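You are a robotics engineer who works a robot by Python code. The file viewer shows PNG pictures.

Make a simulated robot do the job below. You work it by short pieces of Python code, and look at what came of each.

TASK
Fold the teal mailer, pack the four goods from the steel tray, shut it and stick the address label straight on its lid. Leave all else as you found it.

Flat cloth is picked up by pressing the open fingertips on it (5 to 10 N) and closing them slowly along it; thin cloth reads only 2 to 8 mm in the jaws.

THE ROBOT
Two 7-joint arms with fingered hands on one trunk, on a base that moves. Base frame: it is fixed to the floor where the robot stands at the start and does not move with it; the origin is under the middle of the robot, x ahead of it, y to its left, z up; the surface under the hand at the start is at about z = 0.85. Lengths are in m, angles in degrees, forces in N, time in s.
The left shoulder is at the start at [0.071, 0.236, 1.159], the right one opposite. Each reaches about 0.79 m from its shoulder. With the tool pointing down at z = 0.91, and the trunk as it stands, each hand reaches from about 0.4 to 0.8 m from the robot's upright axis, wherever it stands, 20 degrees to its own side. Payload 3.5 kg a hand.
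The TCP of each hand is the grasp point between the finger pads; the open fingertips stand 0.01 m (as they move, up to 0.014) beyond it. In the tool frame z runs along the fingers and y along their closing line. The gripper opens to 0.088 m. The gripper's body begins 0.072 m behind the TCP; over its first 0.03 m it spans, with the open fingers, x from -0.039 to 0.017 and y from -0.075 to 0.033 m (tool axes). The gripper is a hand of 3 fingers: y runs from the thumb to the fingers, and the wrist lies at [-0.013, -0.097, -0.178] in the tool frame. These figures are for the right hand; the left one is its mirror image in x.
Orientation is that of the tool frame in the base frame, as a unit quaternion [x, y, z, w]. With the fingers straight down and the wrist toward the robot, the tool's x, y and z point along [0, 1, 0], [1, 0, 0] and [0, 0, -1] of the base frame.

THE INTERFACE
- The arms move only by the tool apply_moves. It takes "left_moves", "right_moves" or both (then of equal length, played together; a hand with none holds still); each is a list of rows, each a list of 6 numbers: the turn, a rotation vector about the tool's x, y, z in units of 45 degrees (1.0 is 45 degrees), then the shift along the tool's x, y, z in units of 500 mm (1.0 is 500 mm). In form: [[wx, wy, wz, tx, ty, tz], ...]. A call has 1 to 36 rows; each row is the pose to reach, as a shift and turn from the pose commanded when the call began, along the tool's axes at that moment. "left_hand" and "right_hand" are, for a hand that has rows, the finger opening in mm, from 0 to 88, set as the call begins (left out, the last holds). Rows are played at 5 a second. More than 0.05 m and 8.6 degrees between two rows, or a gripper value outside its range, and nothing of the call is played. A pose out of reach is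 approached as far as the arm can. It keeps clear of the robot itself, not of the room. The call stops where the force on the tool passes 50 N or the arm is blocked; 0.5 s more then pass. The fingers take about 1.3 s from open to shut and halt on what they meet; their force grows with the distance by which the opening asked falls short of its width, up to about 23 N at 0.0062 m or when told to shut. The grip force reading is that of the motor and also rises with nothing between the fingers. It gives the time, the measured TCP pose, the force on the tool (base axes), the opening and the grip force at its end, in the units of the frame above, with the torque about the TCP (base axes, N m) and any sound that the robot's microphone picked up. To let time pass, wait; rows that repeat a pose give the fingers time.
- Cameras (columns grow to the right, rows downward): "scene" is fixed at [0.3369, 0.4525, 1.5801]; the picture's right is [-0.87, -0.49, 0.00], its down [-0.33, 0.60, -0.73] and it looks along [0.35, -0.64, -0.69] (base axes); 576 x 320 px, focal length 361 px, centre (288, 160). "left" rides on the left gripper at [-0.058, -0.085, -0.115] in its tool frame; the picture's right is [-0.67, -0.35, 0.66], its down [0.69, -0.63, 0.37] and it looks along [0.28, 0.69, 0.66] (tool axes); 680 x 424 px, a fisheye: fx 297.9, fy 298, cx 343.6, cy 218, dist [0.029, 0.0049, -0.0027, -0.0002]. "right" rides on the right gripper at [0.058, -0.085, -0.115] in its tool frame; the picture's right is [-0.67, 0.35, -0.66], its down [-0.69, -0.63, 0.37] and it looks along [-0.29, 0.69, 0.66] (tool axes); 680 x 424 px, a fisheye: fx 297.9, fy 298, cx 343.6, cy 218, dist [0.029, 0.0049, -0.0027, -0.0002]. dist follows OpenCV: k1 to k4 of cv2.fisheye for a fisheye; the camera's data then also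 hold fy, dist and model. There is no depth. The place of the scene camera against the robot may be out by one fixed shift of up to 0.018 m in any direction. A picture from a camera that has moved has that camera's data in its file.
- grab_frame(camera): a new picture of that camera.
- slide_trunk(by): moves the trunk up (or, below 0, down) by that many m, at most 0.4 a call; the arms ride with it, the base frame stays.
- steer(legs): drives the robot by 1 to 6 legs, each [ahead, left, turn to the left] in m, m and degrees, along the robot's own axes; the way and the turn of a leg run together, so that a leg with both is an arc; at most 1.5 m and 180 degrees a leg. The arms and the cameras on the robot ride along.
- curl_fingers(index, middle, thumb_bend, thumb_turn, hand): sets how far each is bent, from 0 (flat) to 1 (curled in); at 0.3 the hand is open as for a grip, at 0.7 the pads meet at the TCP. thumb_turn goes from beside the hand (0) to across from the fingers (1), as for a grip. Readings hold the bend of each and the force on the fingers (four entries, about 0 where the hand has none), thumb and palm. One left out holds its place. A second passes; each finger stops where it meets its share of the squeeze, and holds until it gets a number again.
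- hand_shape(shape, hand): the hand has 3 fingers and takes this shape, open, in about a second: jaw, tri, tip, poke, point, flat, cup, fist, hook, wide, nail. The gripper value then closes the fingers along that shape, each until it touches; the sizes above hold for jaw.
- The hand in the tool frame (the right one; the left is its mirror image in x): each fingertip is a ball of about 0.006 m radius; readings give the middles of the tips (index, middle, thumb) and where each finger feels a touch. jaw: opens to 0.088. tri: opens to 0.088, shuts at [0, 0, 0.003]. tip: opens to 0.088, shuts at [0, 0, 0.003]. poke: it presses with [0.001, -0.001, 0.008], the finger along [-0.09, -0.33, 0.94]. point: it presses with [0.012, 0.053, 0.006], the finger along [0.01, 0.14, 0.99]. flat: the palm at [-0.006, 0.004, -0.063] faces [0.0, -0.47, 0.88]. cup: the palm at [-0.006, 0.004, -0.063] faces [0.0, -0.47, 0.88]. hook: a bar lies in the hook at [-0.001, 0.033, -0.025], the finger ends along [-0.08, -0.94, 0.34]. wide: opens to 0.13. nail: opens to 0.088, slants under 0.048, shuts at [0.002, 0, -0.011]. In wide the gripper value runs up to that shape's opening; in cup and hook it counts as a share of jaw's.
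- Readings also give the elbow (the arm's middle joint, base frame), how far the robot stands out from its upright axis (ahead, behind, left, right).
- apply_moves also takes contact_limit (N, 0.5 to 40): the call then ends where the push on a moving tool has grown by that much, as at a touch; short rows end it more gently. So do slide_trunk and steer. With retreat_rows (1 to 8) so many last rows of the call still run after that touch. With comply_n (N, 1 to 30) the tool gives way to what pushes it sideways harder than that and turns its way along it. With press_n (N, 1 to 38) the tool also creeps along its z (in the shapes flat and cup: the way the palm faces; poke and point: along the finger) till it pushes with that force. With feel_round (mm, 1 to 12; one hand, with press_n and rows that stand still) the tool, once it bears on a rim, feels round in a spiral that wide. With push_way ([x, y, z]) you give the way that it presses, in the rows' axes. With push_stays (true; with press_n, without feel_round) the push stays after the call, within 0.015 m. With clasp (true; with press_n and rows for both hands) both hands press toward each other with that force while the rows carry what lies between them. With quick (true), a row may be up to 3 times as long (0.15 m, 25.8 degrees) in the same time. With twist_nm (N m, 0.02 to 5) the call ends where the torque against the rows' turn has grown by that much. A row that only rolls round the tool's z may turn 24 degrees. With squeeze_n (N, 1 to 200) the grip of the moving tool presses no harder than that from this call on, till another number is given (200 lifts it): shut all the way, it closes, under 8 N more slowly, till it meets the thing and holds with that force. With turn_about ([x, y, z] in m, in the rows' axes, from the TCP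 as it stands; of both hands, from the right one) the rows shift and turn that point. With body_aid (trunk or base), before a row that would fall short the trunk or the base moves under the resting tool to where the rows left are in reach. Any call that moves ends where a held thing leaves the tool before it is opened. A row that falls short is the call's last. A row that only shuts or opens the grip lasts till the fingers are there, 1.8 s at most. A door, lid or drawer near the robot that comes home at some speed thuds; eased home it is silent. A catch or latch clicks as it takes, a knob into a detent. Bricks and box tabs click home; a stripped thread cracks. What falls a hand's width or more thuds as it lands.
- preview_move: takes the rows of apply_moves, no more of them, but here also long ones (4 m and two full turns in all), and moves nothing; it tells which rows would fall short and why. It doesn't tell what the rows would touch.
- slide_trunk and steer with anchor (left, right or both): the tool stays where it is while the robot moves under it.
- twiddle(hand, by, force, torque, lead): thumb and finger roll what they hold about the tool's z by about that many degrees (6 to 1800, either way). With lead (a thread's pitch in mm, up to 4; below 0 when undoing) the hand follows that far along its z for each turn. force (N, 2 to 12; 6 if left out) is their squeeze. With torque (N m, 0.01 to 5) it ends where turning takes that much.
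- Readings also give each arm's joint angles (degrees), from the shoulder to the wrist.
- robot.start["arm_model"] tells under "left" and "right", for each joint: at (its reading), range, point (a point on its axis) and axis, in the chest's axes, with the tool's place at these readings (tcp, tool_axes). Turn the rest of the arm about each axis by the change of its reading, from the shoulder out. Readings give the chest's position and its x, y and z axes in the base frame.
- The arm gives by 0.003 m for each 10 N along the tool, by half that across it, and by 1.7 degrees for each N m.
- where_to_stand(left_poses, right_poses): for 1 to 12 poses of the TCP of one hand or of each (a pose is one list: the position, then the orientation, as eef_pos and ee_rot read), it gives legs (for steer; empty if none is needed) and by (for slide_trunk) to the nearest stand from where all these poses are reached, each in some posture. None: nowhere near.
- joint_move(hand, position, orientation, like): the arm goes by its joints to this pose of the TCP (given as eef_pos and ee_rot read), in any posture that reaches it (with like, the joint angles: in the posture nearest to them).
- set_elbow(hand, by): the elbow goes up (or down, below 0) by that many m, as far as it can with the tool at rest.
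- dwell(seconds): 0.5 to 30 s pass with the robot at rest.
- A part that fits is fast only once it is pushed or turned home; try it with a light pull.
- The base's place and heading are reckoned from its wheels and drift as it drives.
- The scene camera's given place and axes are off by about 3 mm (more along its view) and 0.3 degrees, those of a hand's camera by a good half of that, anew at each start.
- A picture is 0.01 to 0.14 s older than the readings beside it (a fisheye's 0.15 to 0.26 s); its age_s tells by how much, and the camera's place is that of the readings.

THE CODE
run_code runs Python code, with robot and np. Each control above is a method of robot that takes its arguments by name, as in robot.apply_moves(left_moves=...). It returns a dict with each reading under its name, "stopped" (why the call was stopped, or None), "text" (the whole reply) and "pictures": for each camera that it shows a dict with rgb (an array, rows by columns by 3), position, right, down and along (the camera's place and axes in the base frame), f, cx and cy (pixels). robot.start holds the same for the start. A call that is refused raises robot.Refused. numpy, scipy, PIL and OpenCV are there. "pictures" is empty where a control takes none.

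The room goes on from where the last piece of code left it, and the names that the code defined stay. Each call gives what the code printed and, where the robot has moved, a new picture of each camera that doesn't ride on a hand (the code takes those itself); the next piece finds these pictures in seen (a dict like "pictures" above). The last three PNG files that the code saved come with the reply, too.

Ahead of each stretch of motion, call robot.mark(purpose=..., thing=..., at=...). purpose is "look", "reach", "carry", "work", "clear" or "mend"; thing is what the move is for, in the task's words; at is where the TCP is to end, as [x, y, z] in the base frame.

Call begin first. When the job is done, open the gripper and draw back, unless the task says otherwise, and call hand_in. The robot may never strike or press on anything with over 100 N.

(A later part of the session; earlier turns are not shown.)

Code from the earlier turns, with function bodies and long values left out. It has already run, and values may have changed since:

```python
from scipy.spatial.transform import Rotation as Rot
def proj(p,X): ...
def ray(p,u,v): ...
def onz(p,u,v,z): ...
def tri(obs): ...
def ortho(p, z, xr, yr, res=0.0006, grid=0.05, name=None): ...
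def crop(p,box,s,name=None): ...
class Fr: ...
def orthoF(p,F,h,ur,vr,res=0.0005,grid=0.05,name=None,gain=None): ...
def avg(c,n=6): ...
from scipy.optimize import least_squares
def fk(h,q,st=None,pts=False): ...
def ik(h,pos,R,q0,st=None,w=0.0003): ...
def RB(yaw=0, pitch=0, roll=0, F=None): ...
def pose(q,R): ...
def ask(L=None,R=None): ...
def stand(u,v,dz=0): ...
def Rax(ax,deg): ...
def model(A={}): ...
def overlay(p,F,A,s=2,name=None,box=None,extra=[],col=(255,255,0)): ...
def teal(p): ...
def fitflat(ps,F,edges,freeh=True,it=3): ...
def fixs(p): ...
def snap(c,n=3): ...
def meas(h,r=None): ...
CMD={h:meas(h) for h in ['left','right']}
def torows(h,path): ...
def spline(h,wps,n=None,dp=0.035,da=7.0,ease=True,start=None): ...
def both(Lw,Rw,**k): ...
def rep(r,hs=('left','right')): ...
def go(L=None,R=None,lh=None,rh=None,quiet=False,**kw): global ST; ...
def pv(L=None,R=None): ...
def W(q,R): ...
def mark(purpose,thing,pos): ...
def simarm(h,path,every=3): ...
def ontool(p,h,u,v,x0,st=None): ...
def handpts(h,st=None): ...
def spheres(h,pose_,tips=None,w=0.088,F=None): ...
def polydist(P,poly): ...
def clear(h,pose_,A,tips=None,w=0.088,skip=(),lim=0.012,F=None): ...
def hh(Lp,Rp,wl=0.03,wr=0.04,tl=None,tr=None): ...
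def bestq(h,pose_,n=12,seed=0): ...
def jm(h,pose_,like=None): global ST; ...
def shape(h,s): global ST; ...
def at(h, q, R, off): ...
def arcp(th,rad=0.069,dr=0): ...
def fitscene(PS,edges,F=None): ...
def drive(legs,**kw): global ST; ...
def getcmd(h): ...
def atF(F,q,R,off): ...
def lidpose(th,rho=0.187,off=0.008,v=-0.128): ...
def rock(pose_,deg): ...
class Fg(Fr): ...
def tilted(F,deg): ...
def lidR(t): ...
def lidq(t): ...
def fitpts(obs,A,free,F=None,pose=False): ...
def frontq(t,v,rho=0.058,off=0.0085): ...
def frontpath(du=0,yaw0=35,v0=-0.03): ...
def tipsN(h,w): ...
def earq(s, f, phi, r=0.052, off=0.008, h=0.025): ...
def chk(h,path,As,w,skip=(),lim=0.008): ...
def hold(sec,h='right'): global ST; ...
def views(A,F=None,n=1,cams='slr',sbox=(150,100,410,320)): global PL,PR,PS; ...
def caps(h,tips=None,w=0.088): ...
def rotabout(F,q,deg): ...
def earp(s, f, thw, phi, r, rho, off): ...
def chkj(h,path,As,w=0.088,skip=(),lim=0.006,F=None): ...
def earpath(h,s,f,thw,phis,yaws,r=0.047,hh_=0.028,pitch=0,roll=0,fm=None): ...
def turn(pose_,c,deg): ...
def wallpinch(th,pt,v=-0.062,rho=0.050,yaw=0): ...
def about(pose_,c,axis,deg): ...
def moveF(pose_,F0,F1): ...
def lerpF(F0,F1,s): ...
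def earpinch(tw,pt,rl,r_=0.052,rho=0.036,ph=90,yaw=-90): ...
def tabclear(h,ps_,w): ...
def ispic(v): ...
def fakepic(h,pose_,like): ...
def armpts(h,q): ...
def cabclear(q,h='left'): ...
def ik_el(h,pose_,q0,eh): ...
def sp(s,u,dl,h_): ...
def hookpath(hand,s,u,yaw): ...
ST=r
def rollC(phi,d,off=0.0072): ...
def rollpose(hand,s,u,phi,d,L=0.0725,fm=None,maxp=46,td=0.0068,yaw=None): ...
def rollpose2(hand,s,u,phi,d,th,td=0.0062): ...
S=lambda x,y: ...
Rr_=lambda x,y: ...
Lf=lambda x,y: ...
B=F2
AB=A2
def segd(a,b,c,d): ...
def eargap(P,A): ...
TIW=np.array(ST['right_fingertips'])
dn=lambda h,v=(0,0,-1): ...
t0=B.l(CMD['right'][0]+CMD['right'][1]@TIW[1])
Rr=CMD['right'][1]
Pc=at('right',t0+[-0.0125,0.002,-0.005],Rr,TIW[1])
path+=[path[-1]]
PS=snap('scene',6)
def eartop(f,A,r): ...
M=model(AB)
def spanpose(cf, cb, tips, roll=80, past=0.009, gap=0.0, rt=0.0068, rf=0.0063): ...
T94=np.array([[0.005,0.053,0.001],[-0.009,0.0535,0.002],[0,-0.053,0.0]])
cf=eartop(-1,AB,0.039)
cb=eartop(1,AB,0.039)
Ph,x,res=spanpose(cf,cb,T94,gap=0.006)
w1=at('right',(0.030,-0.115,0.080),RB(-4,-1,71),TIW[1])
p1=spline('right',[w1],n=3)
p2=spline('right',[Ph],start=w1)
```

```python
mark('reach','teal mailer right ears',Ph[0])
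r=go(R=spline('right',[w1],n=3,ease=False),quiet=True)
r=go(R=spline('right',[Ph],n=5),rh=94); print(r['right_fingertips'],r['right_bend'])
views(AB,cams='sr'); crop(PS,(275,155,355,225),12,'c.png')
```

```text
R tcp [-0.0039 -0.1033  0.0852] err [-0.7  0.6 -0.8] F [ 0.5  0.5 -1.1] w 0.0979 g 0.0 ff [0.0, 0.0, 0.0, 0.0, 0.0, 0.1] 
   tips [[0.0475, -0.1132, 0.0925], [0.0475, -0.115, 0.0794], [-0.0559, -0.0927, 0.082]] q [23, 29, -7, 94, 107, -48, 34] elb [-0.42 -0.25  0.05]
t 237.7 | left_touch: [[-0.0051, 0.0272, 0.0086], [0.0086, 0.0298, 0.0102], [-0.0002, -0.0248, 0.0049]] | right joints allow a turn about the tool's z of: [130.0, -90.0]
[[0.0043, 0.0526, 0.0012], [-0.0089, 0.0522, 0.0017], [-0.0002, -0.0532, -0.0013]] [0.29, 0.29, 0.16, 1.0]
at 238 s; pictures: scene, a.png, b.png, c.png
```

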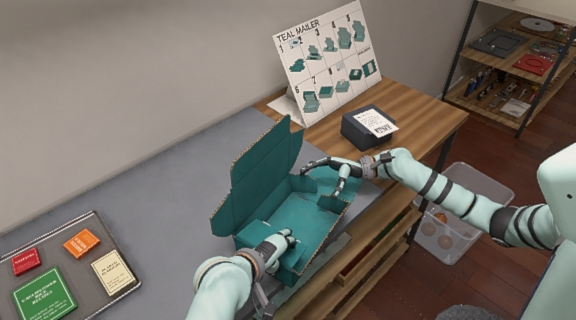

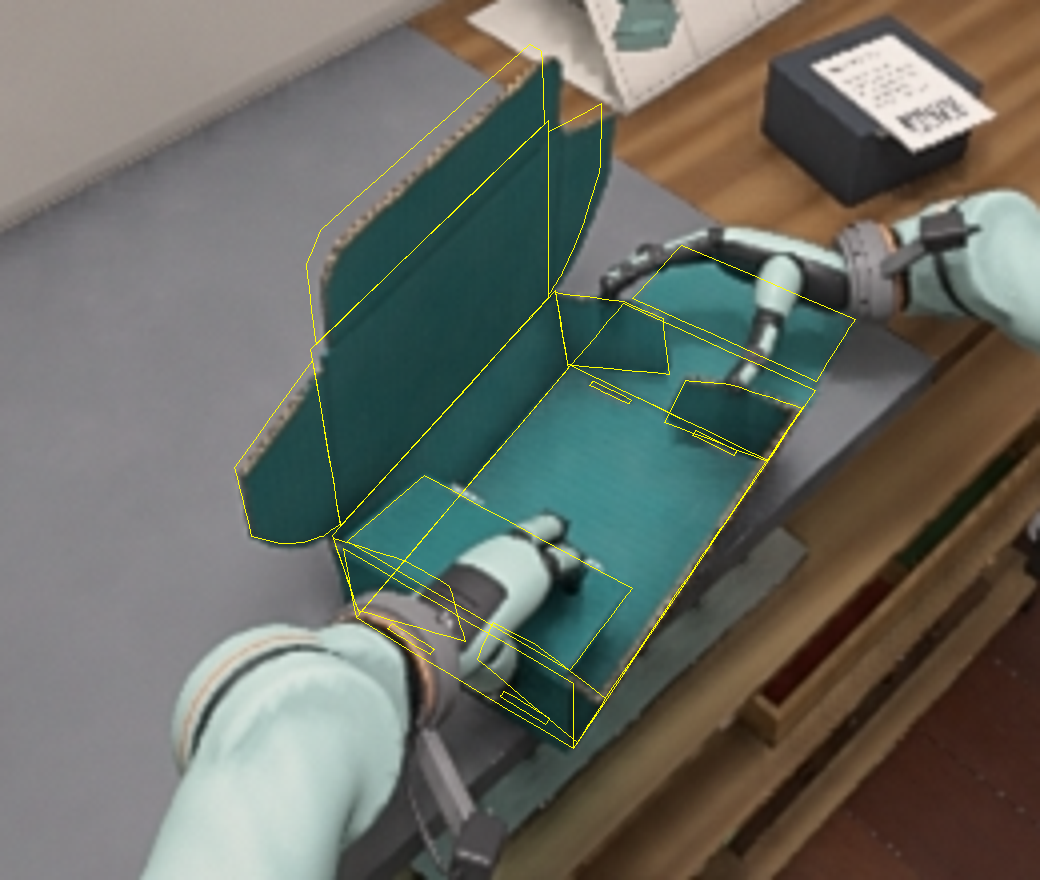

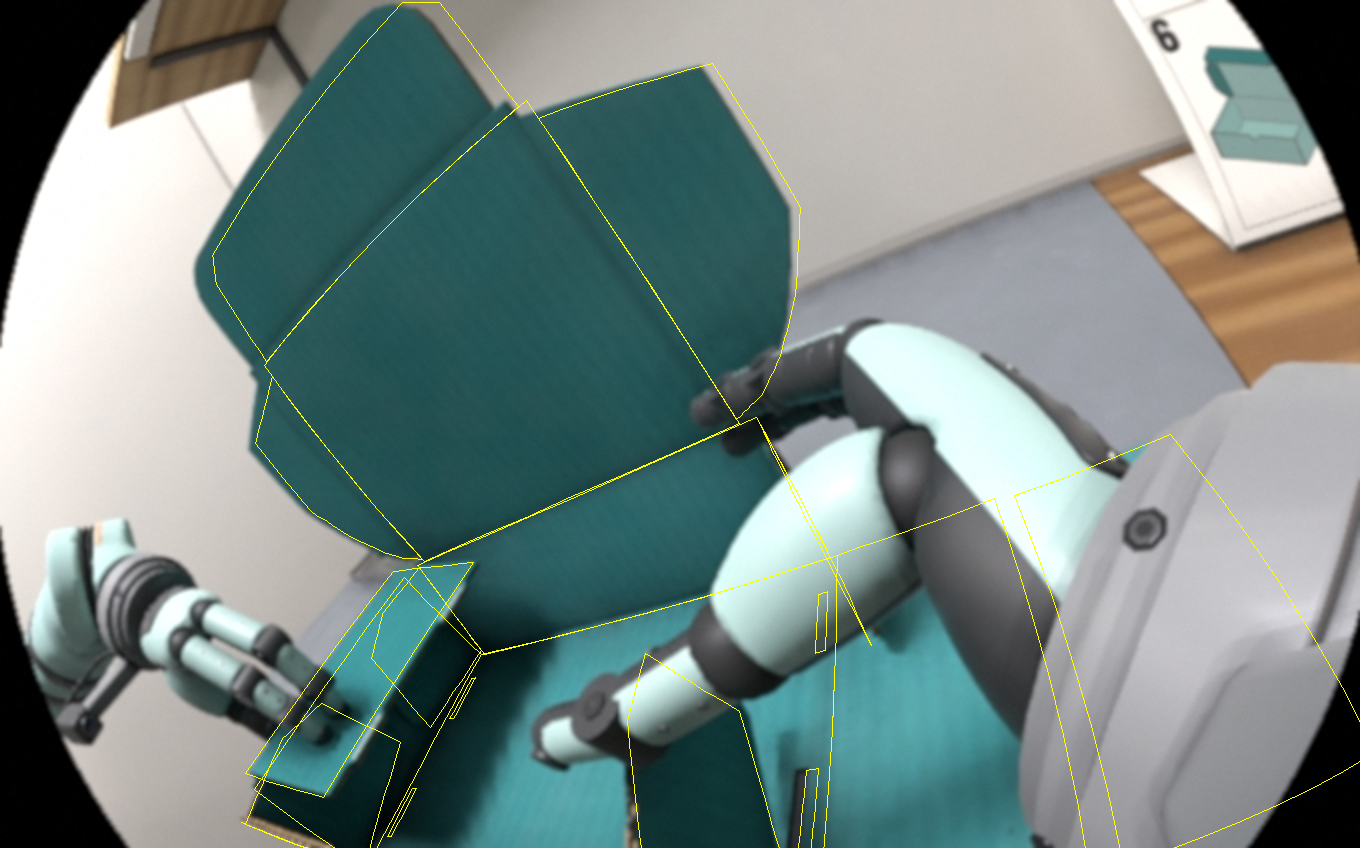

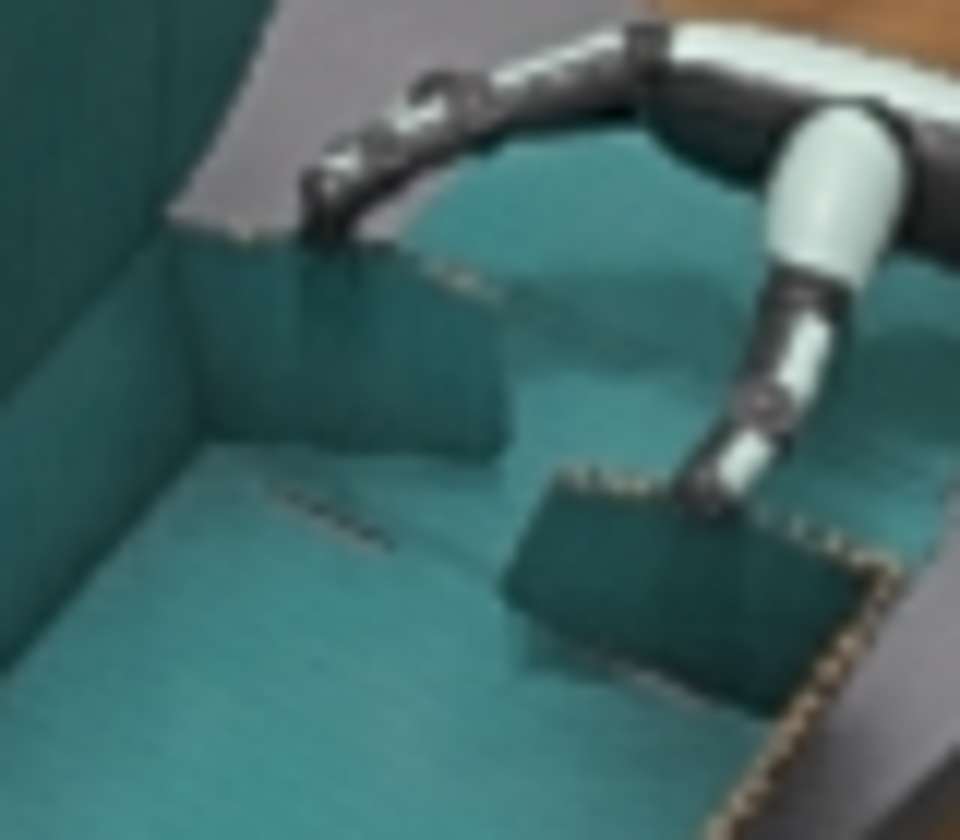

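```python
AB.update(back=83.3,beR=69)
T94=np.array([[0.0043,0.051,0.0015],[-0.0089,0.051,0.002],[-0.0002,-0.051,-0.0005]])
T75=np.array([[0.0045,0.042,0.003],[-0.0089,0.042,0.003],[-0.0002,-0.042,0.0015]])
cf=eartop(-1,AB,0.039); cb=eartop(1,AB,0.040)
P1,x,res=spanpose(cf,cb,T94,gap=-0.0003); print(x.round(4),res,B.l(P1[0]+T94@P1[1].T).round(4))
A2=dict(AB,front=87.5,back=87.5)
cf=eartop(-1,A2,0.039); cb=eartop(1,A2,0.040); print(np.linalg.norm(cf-cb))
P2,x,res=spanpose(cf,cb,T75,gap=-0.0005); print(x.round(4),res,B.l(P2[0]+T75@P2[1].T).round(4))
mark('work','teal mailer right ears',P2[0])
r=go(R=spline('right',[P1],n=2,ease=False))
if max(r['right_finger forces'])<8:
    r=go(R=spline('right',[P2],n=6,ease=False),rh=75); print(r['right_fingertips'])
rep(ST,['left']); AB=A2
views(AB,cams='sr'); crop(PS,(275,155,355,225),12,'c.png')
```

```text
[-1.52015e+01  2.98120e+00 -4.10000e-03 -1.04900e-01  7.92000e-02] 0.0011631328518154835 [[ 0.0455 -0.1161  0.0858]
 [ 0.0457 -0.118   0.0727]
 [-0.0533 -0.0921  0.0764]]
0.0831316379345467
[-1.80101e+01  5.83080e+00  5.00000e-04 -1.06300e-01  7.51000e-02] 0.000786005198887621 [[ 0.041  -0.1156  0.0833]
 [ 0.0416 -0.1182  0.0702]
 [-0.0387 -0.0921  0.0704]]
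R tcp [-0.0057 -0.1045  0.0789] err [-1.6  0.5 -0.3] F [0.6 0.4 0.5] w 0.0926 g 0.0 ff [0.1, 0.4, 0.0, 0.0, 0.0, 0.0] 
   tips [[0.046, -0.1156, 0.0864], [0.0464, -0.1174, 0.073], [-0.0576, -0.0913, 0.076]] q [22, 29, -7, 95, 104, -46, 35] elb [-0.43 -0.25  0.04]
t 238.6 | left_touch: [[-0.0048, 0.0265, 0.0086], [0.0085, 0.0298, 0.0099], [-0.0003, -0.0246, 0.0054]] | right_touch: [-, [-0.0135, 0.0539, -0.0014], -] | right joints allow a turn about the tool's z of: [130.0, -100.0]
R tcp [-0.0003 -0.1054  0.0766] err [0. 0. 0.] F [ 0.9 -0.3  4.8] w 0.0731 g 0.1 ff [0.0, 0.6, 0.0, 0.1, 4.7, 0.0] 
   tips [[0.0413, -0.1145, 0.0847], [0.0433, -0.1186, 0.0718], [-0.0427, -0.089, 0.0759]] q [21, 27, -6, 96, 102, -43, 32] elb [-0.43 -0.25  0.04]
t 240.4 | left_touch: [[-0.0047, 0.0274, 0.0081], [0.009, 0.0298, 0.0106], [0.0004, -0.024, 0.0053]] | right_touch: [-, [-0.014, 0.0467, -0.0012], [-0.0016, -0.0462, -0.0057]] | right joints allow a turn about the tool's z of: [130.0, -100.0] | stopped in row 6 (right hand): the held thing left the tool; the commanded pose is now the measured one
[[0.0047, 0.043, 0.0031], [-0.0088, 0.0449, 0.0021], [0.004, -0.0452, 0.0023]]
L tcp [-0.0393  0.1005  0.0642] err [ 0.2  0.1 -0.8] F [0.  1.3 2. ] w 0.0479 g 0.9 ff [1.0, 0.5, 0.1, 0.0, 0.8, 0.0] 
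   tips [[-0.0432, 0.0721, 0.0726], [-0.0301, 0.0716, 0.0738], [-0.0396, 0.1268, 0.0501]] q [50, 54, -47, 108, 107, -46, -21] elb [-0.16  0.52  0.18]
t 240.4 | left_touch: [[-0.0047, 0.0274, 0.0081], [0.009, 0.0298, 0.0106], [0.0004, -0.024, 0.0053]] | right_touch: [-, [-0.014, 0.0467, -0.0012], [-0.0016, -0.0462, -0.0057]] | right joints allow a turn about the tool's z of: [130.0, -100.0] | stopped in row 6 (right hand): the held thing left the tool; the commanded pose is now the measured one
at 241 s; pictures: scene, a.png, b.png, c.png
```

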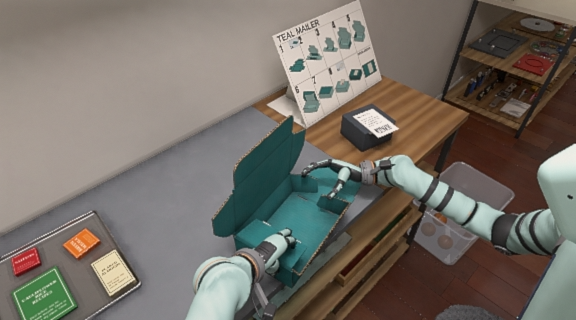

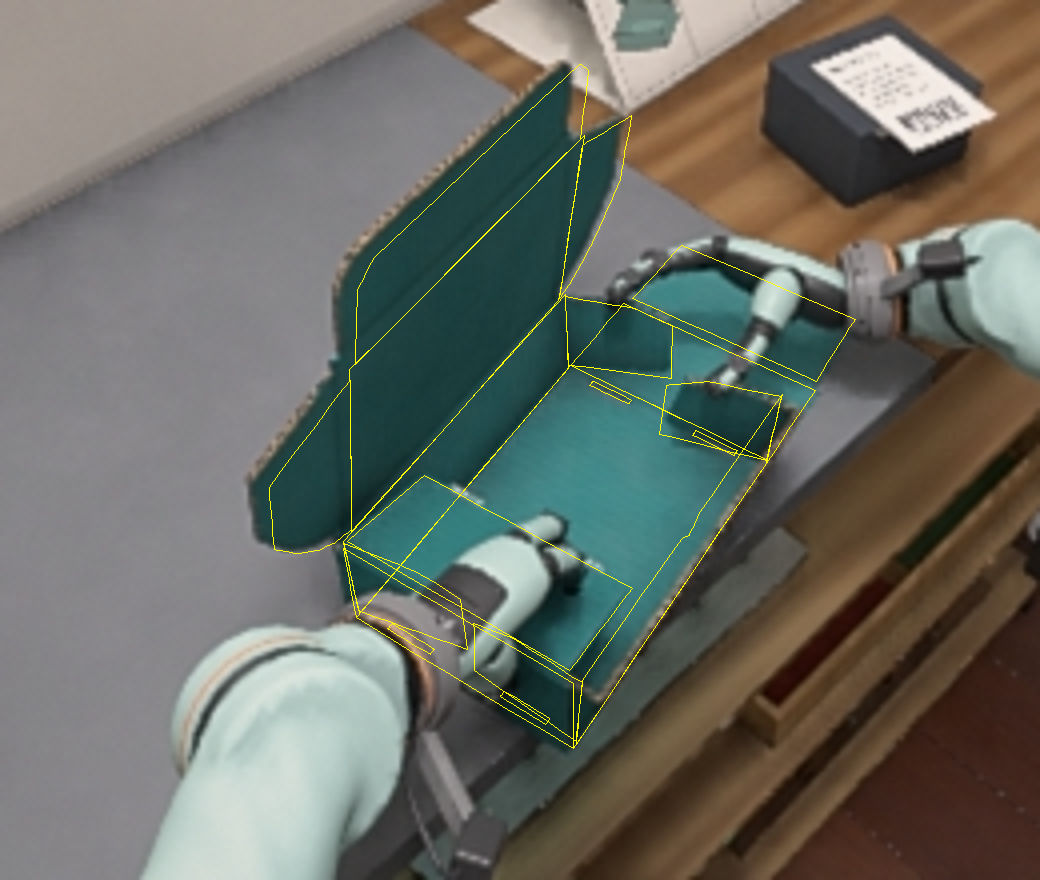

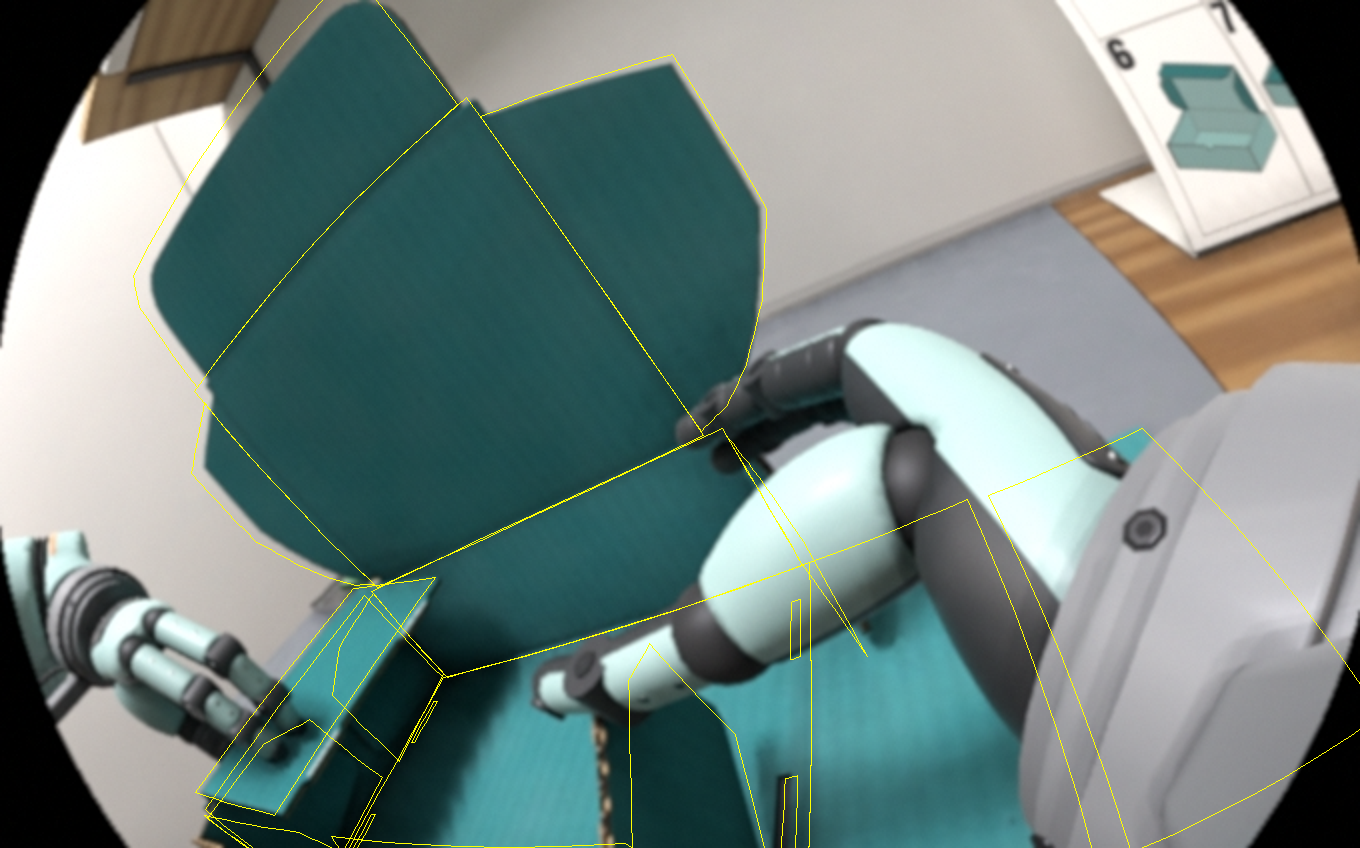

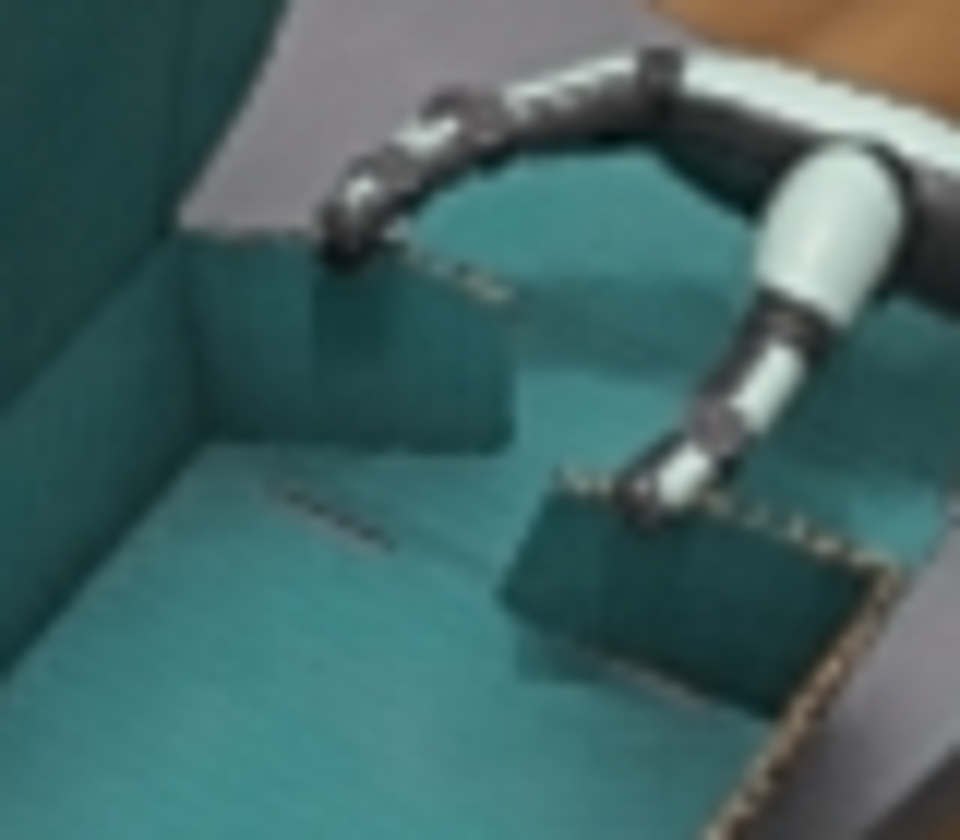

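```python
getcmd('right')
Tn=np.array([[0.0047,0.043,0.003],[-0.0088,0.044,0.0025],[0.0,-0.0445,0.002]])
print(B.l(CMD['right'][0]+Tn@CMD['right'][1].T).round(4))
m0=B.l(CMD['right'][0]+CMD['right'][1]@Tn[1])
xa=B.R.T@CMD['right'][1]; ax=np.cross(xa[:,1],[0,0,1]); ax/=np.linalg.norm(ax)
Rn=B.R@Rot.from_rotvec(np.radians(2.3)*ax).as_matrix()@xa
T62=np.array([[0.0047,0.0365,0.003],[-0.0088,0.0375,0.003],[0.0,-0.038,0.0025]])
P3=at('right',m0+[-0.001,0,-0.001],Rn,T62[1]); print(B.l(P3[0]+T62@Rn.T).round(4))
mark('work','teal mailer front wall',P3[0])
r=go(R=spline('right',[P3],n=4,ease=False),rh=62); print(r['right_fingertips'])
rep(ST,['left'])
views(AB,cams='sl'); crop(PS,(275,155,355,225),12,'b.png')
```

```text
right cmd-meas [-1.  -0.7 -1.5]
[[ 0.0402 -0.1153  0.0832]
 [ 0.0415 -0.1187  0.0702]
 [-0.043  -0.0909  0.0707]]
[[ 0.0386 -0.1157  0.0822]
 [ 0.0405 -0.1187  0.0692]
 [-0.0317 -0.0948  0.0678]]
R tcp [ 0.0061 -0.1094  0.075 ] err [ 2.7 -0.9  1.7] F [3.8 0.8 9.3] w 0.0751 g 0.0 ff [0.0, 0.2, 0.0, 0.0, 9.1, 0.0] 
   tips [[0.0475, -0.1185, 0.0845], [0.0485, -0.1219, 0.0714], [-0.0325, -0.094, 0.0701]] q [22, 26, -6, 94, 104, -44, 28] elb [-0.43 -0.24  0.04]
t 241.9 | left_touch: [[-0.0045, 0.0269, 0.008], [0.0096, 0.03, 0.0097], [0.0003, -0.0243, 0.0052]] | right_touch: [-, [-0.0143, 0.0456, -0.002], [-0.0046, -0.044, -0.0041]] | right joints allow a turn about the tool's z of: [140.0, -100.0]
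[[0.0047, 0.043, 0.0031], [-0.0089, 0.0433, 0.0025], [0.0009, -0.0418, 0.0029]]
L tcp [-0.0399  0.0999  0.0637] err [-0.4 -0.6 -1.3] F [0.7 0.4 1.9] w 0.0479 g 0.2 ff [0.9, 0.3, 0.0, 0.1, 0.6, 0.1] 
   tips [[-0.0438, 0.0715, 0.0721], [-0.0307, 0.071, 0.0733], [-0.0403, 0.1261, 0.0496]] q [50, 53, -47, 108, 107, -46, -21] elb [-0.16  0.52  0.18]
t 241.9 | left_touch: [[-0.0045, 0.0269, 0.008], [0.0096, 0.03, 0.0097], [0.0003, -0.0243, 0.0052]] | right_touch: [-, [-0.0143, 0.0456, -0.002], [-0.0046, -0.044, -0.0041]] | right joints allow a turn about the tool's z of: [140.0, -100.0]
at 242 s; pictures: scene, a.png, c.png, b.png
```

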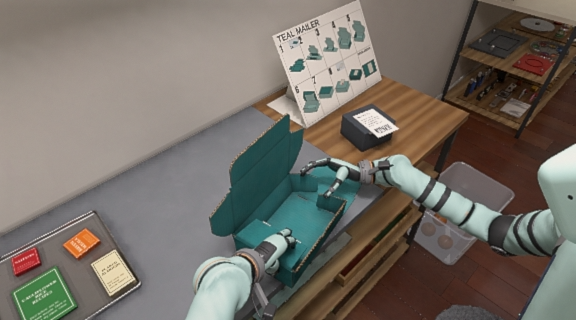

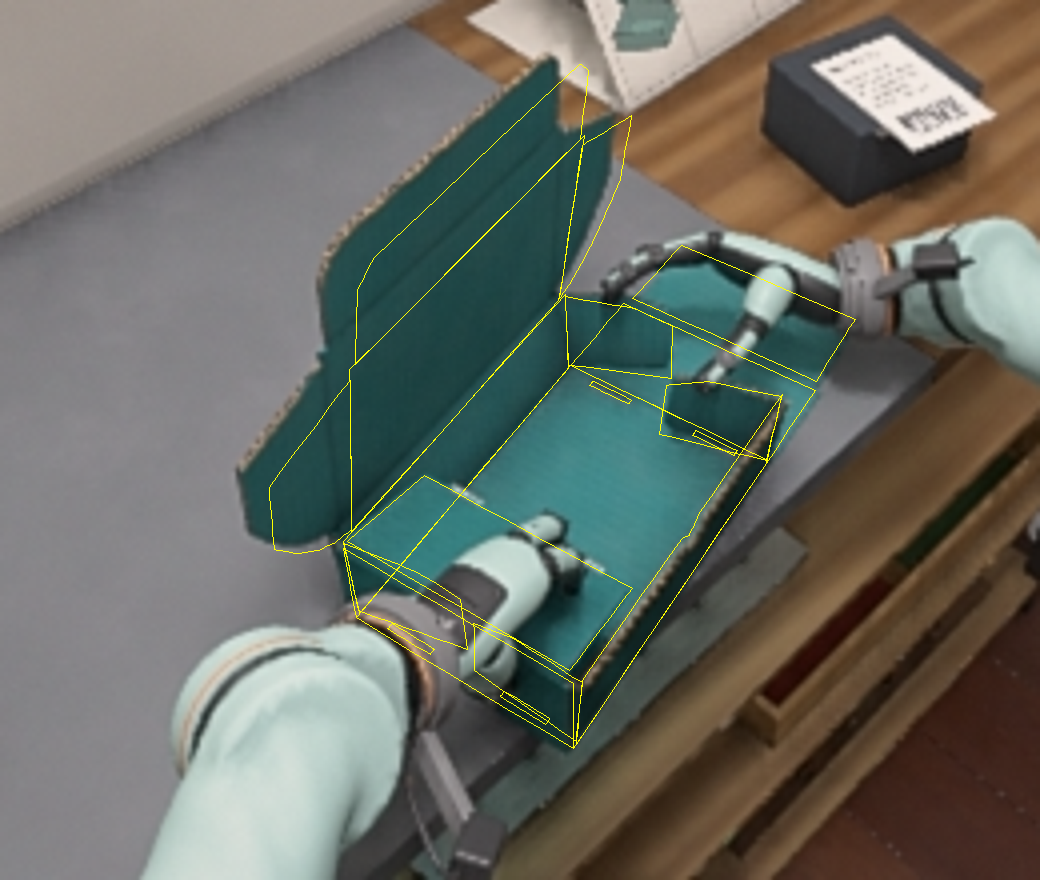

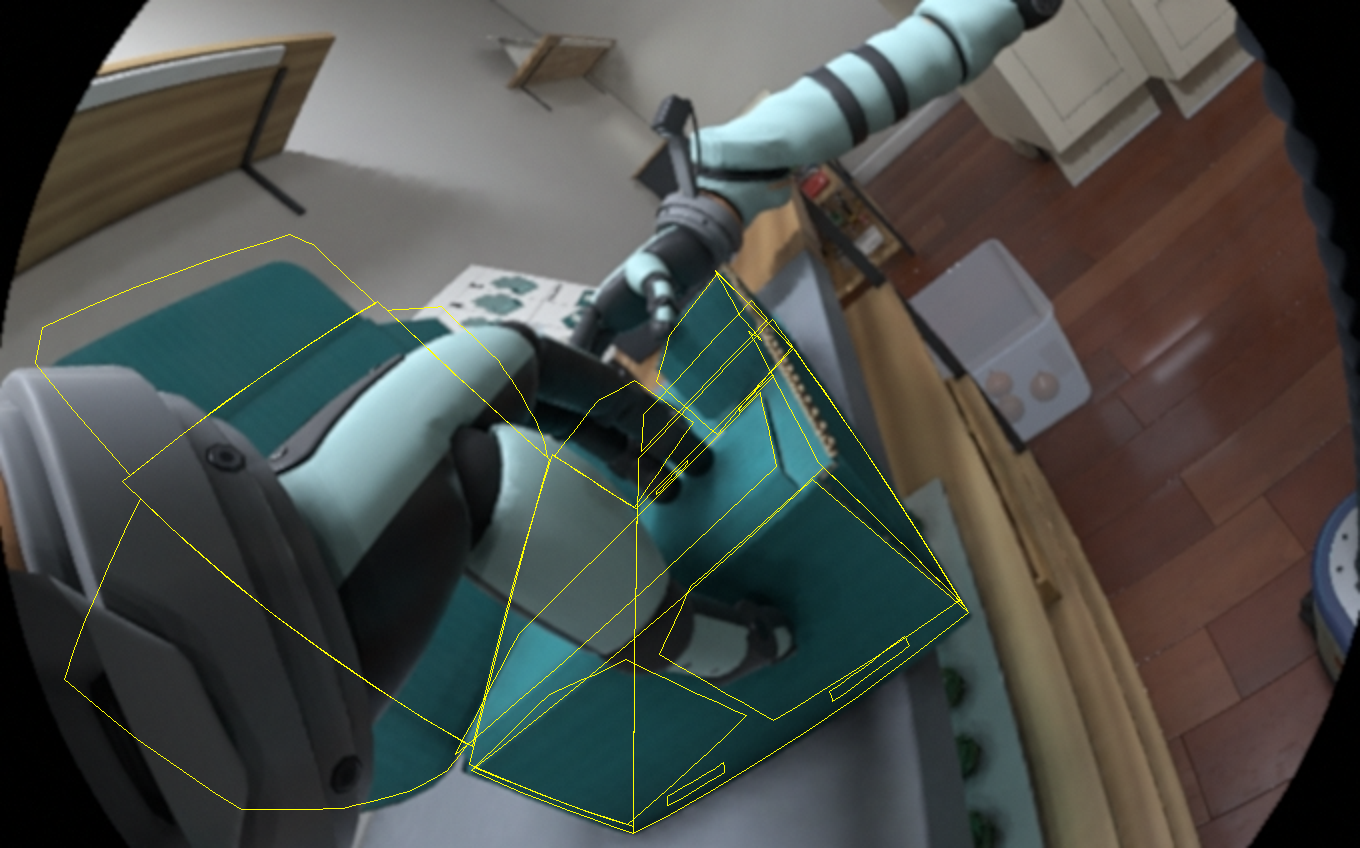

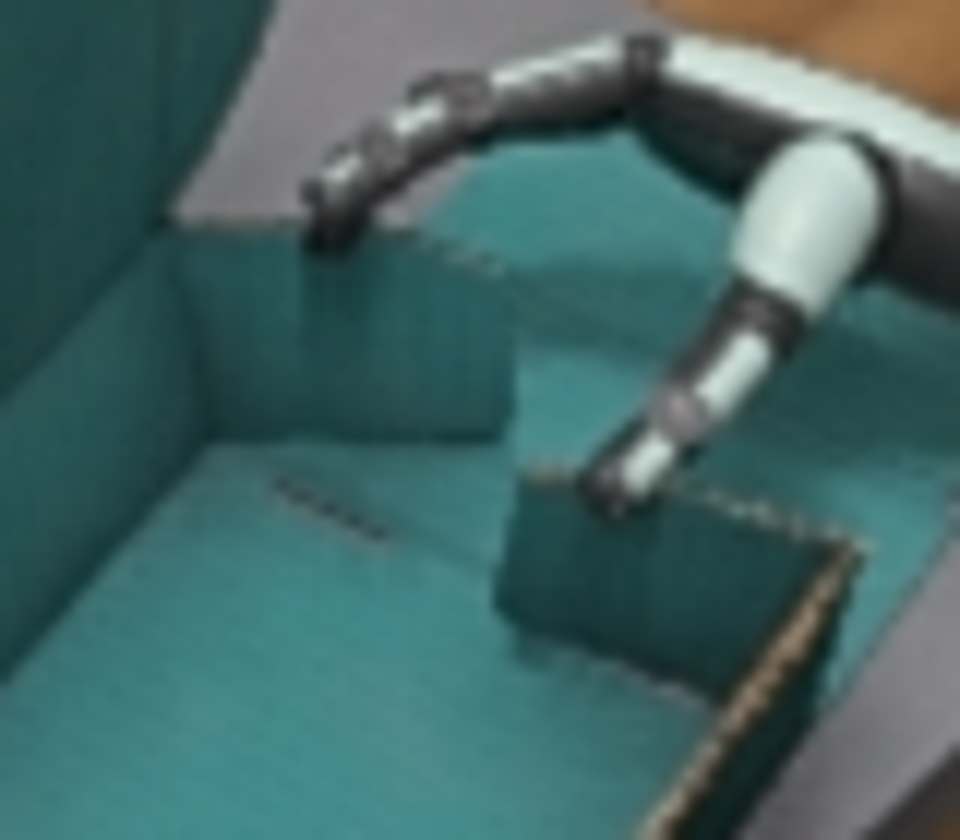

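```python
getcmd('right'); getcmd('left')
AB.update(front=85,back=84,beR=66)
steps=[(118,0.041,0.044),(132,0.041,0.039),(146,0.041,0.034),(160,0.041,0.030),(172,0.041,0.028),(180,0.041,0.027)]
RP=[]
for ph,d,th in steps:
    P,L_,pt=rollpose2('left',1,-0.037,ph,d,th,td=0.0072); RP.append((P,L_))
    print(ph,round(L_,4),round(pt,1),B.l(P[0]).round(4),clear('left',P,dict(AB,sL=90,iL=ph,cL=ph/2),w=L_-0.012,lim=0.006),hh(P,CMD['right'],L_-0.012,0.075))
simarm('left',[x[0] for x in RP],every=1)
p,R_=CMD['right']; tc=p+R_@np.array([0,-0.044,-0.004]); ax=np.cross(R_[:,1],[0,0,1]); ax/=np.linalg.norm(ax)
Q=Rot.from_rotvec(np.radians(-1.8)*ax).as_matrix(); Pr=(tc+Q@(p-tc),Q@R_); print(B.l(Pr[0]+Pr[1]@np.array(ST['right_fingertips'][1])),B.l(p+R_@np.array(ST['right_fingertips'][1])))
mark('work','teal mailer left inner wall',RP[0][0][0])
r=go(L=spline('left',[RP[0][0]],n=5,ease=False),R=spline('right',[Pr],n=5,ease=False),lh=round(RP[0][1]*1000-12),contact_limit=12)
AB.update(sL=90,iL=118,cL=40)
views(AB)
```

```text
right cmd-meas [-2.   0.8 -1.3]
left cmd-meas [-0.7  0.8  0.4]
118 0.0558 15.9 [-0.038   0.0961  0.0553] {'feL/thtip': 6, 'sL/thtip': 1, 'iL/f0tip': 1, 'iL/f1tip': 1} (145, 'f0b', 'thtip')
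132 0.0508 11.5 [-0.038   0.0977  0.0478] {'feL/thtip': 6, 'sL/thtip': 1, 'iL/f0tip': 1, 'iL/f1tip': 1} (146, 'f0b', 'thtip')
146 0.0442 8.3 [-0.038   0.1006  0.0409] {'feL/thtip': 5, 'sL/thtip': 0, 'iL/f0tip': 1, 'iL/f1tip': 1} (149, 'f0a', 'thtip')
160 0.036 5.3 [-0.038   0.1043  0.0353] {'feL/thtip': 5, 'sL/thtip': 0, 'iL/f0tip': 2, 'iL/f1tip': 2} (152, 'f0a', 'thtip')
172 0.028 2.0 [-0.038   0.108   0.0321] {'feL/thtip': 5, 'sL/thtip': 0, 'iL/f0tip': 2, 'iL/f1tip': 2} (155, 'f0a', 'thtip')
180 0.0224 0.0 [-0.038   0.1107  0.0306] {'feL/f0tip': 5, 'feL/f1tip': 4, 'feL/thtip': 5, 'sL/thtip': 0, 'iL/f0tip': 2, 'iL/f1tip': 2} (158, 'f0a', 'thtip')
0 [ 56.  52. -52. 106. 104. -52. -14.] 0.0 0.0 elbow [-0.14  0.5   0.19] wrist [-0.03  0.24  0.2 ]
1 [ 59.  51. -55. 105. 102. -54.  -9.] 0.0 0.0 elbow [-0.14  0.49  0.2 ] wrist [-0.03  0.23  0.2 ]
2 [ 60.  51. -56. 105. 101. -57.  -7.] 0.0 0.0 elbow [-0.13  0.49  0.2 ] wrist [-0.03  0.22  0.2 ]
3 [ 62.  51. -58. 104. 101. -59.  -5.] 0.0 0.0 elbow [-0.13  0.49  0.21] wrist [-0.03  0.22  0.2 ]
4 [ 64.  51. -60. 104. 101. -62.  -2.] 0.0 0.0 elbow [-0.12  0.48  0.21] wrist [-0.03  0.21  0.21]
5 [ 65.  51. -61. 104. 101. -63.  -0.] 0.0 0.0 elbow [-0.12  0.48  0.22] wrist [-0.03  0.21  0.21]
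[ 0.04642295 -0.12117591  0.06727759] [ 0.04642747 -0.12117735  0.07003763]
L tcp [-0.0381  0.0975  0.0562] err [-0.1  1.4  0.9] F [-0.1  2.1  3.6] w 0.0413 g 1.1 ff [1.1, 0.3, 0.0, 0.1, 2.0, 0.0] 
   tips [[-0.0423, 0.0714, 0.0603], [-0.0288, 0.0706, 0.0616], [-0.038, 0.122, 0.0473]] q [56, 53, -52, 107, 104, -51, -13] elb [-0.14  0.5   0.19]
R tcp [ 0.006  -0.1092  0.0731] err [ 1.8 -0.5  0.8] F [0.5 0.1 4.4] w 0.0729 g 0.0 ff [0.1, 4.4, 0.0, 0.1, 0.0, 0.0] 
   tips [[0.0476, -0.1183, 0.0817], [0.0491, -0.1208, 0.0692], [-0.0371, -0.0946, 0.0649]] q [22, 26, -6, 93, 104, -44, 29] elb [-0.43 -0.24  0.04]
t 243.5 | left_touch: [[-0.005, 0.023, 0.0068], -, [-0.0012, -0.0219, 0.0035]] | right_touch: [-, [-0.012, 0.0487, -0.0053], -] | left joints allow a turn about the tool's z of: [230.0, -110.0] | right joints allow a turn about the tool's z of: [130.0, -100.0]
at 244 s; pictures: scene, a.png, b.png, c.png
```

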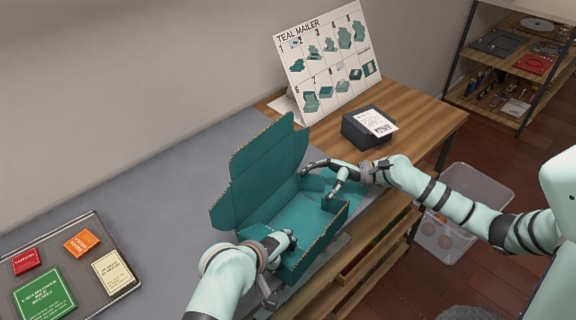

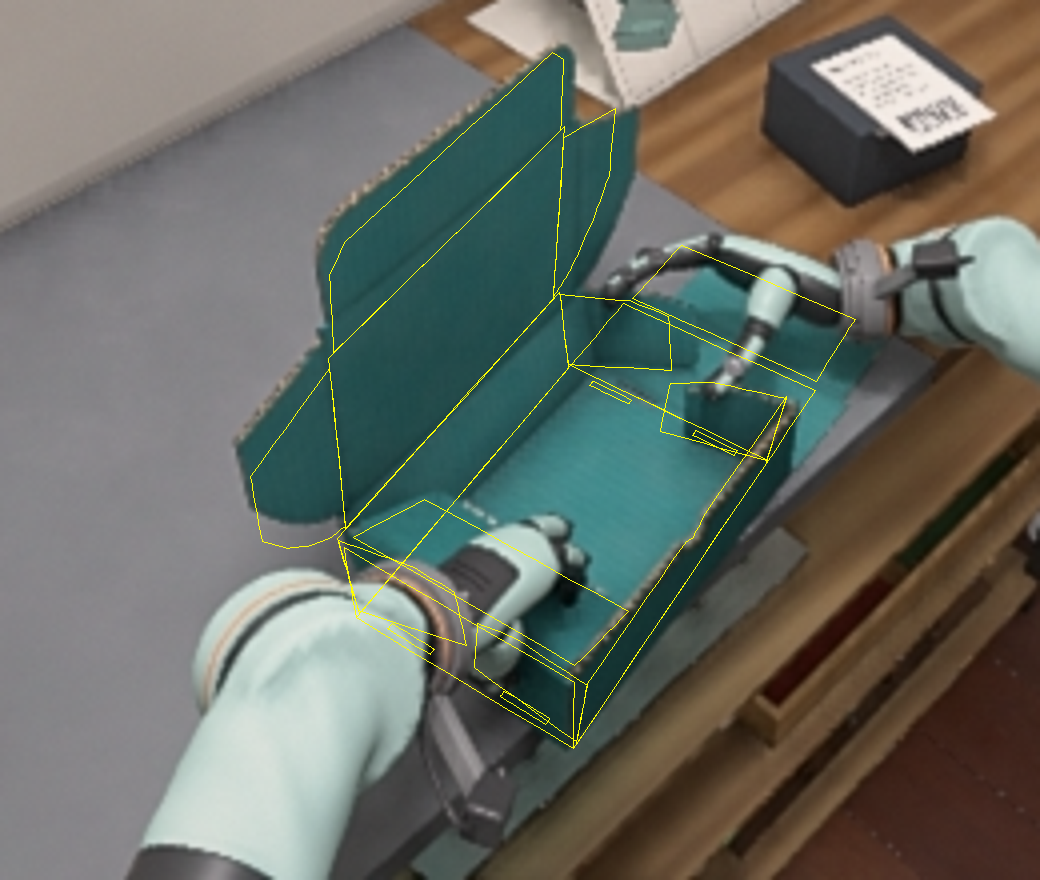

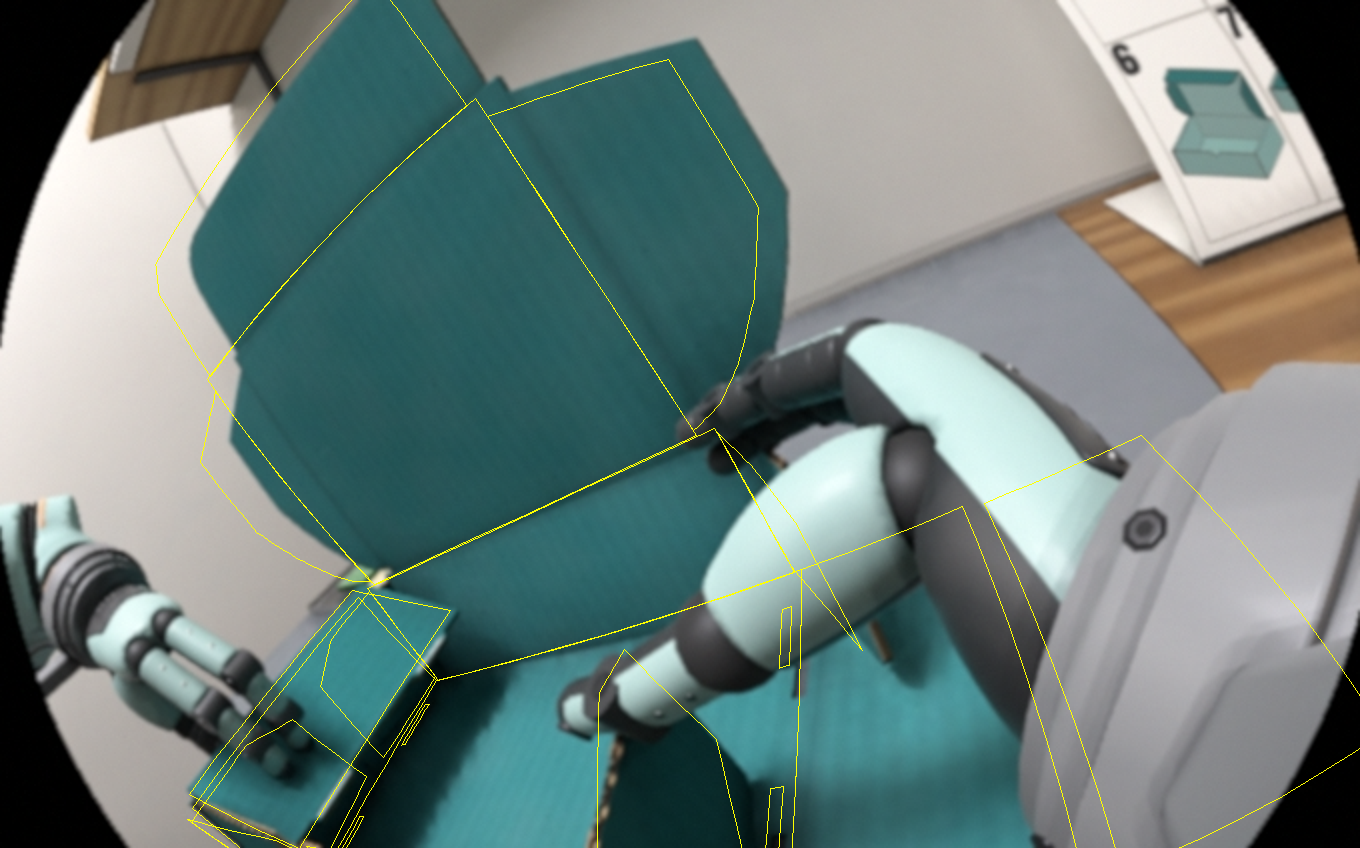

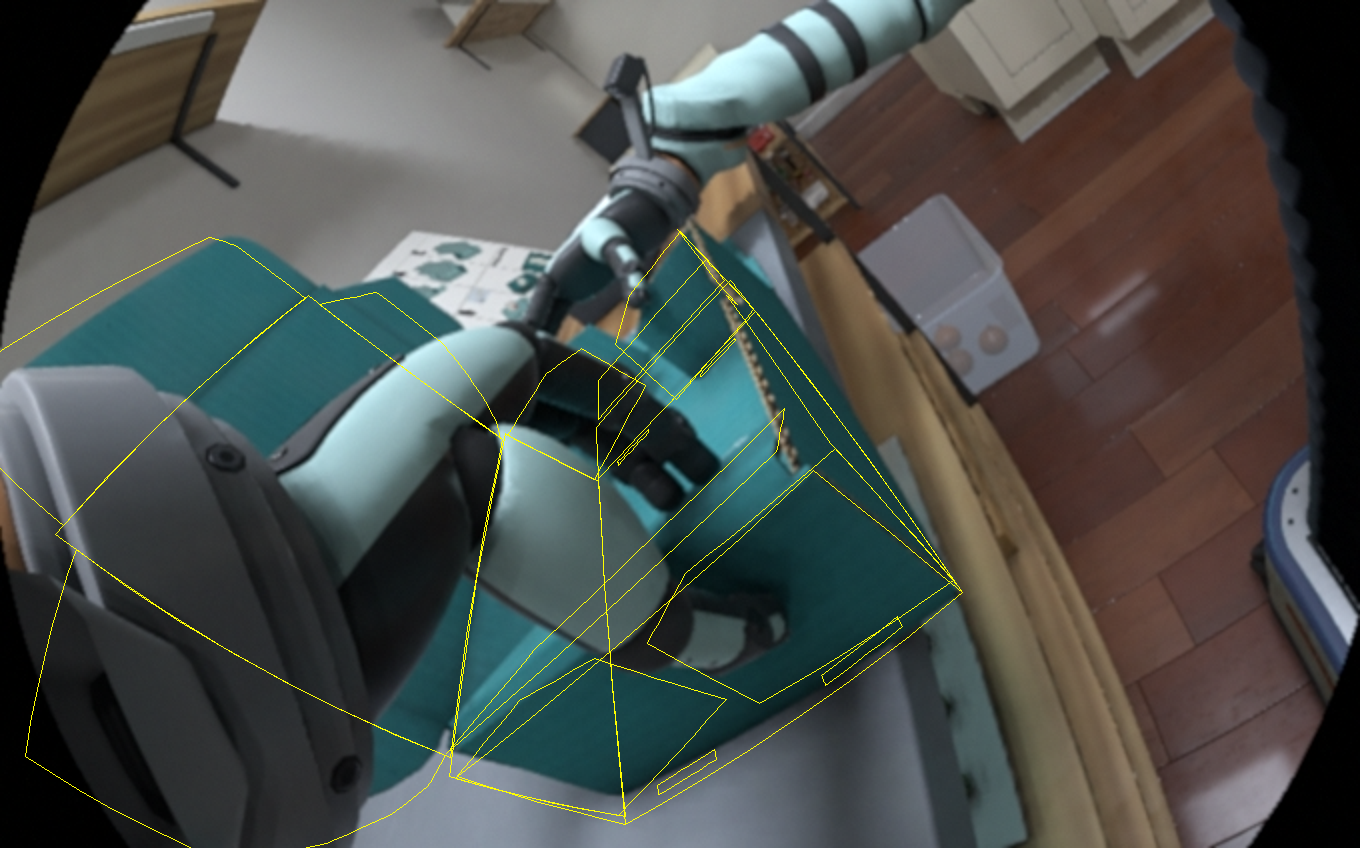

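```python
PS=snap('scene',6); PR=snap('right',3); PL=snap('left',3)
crop(PS,(190,100,390,300),6,'a.png'); crop(PR,(60,240,300,424),5,'b.png'); crop(PL,(280,90,520,424),4,'c.png')
```

```text
at 244 s; pictures: a.png, b.png, c.png
```

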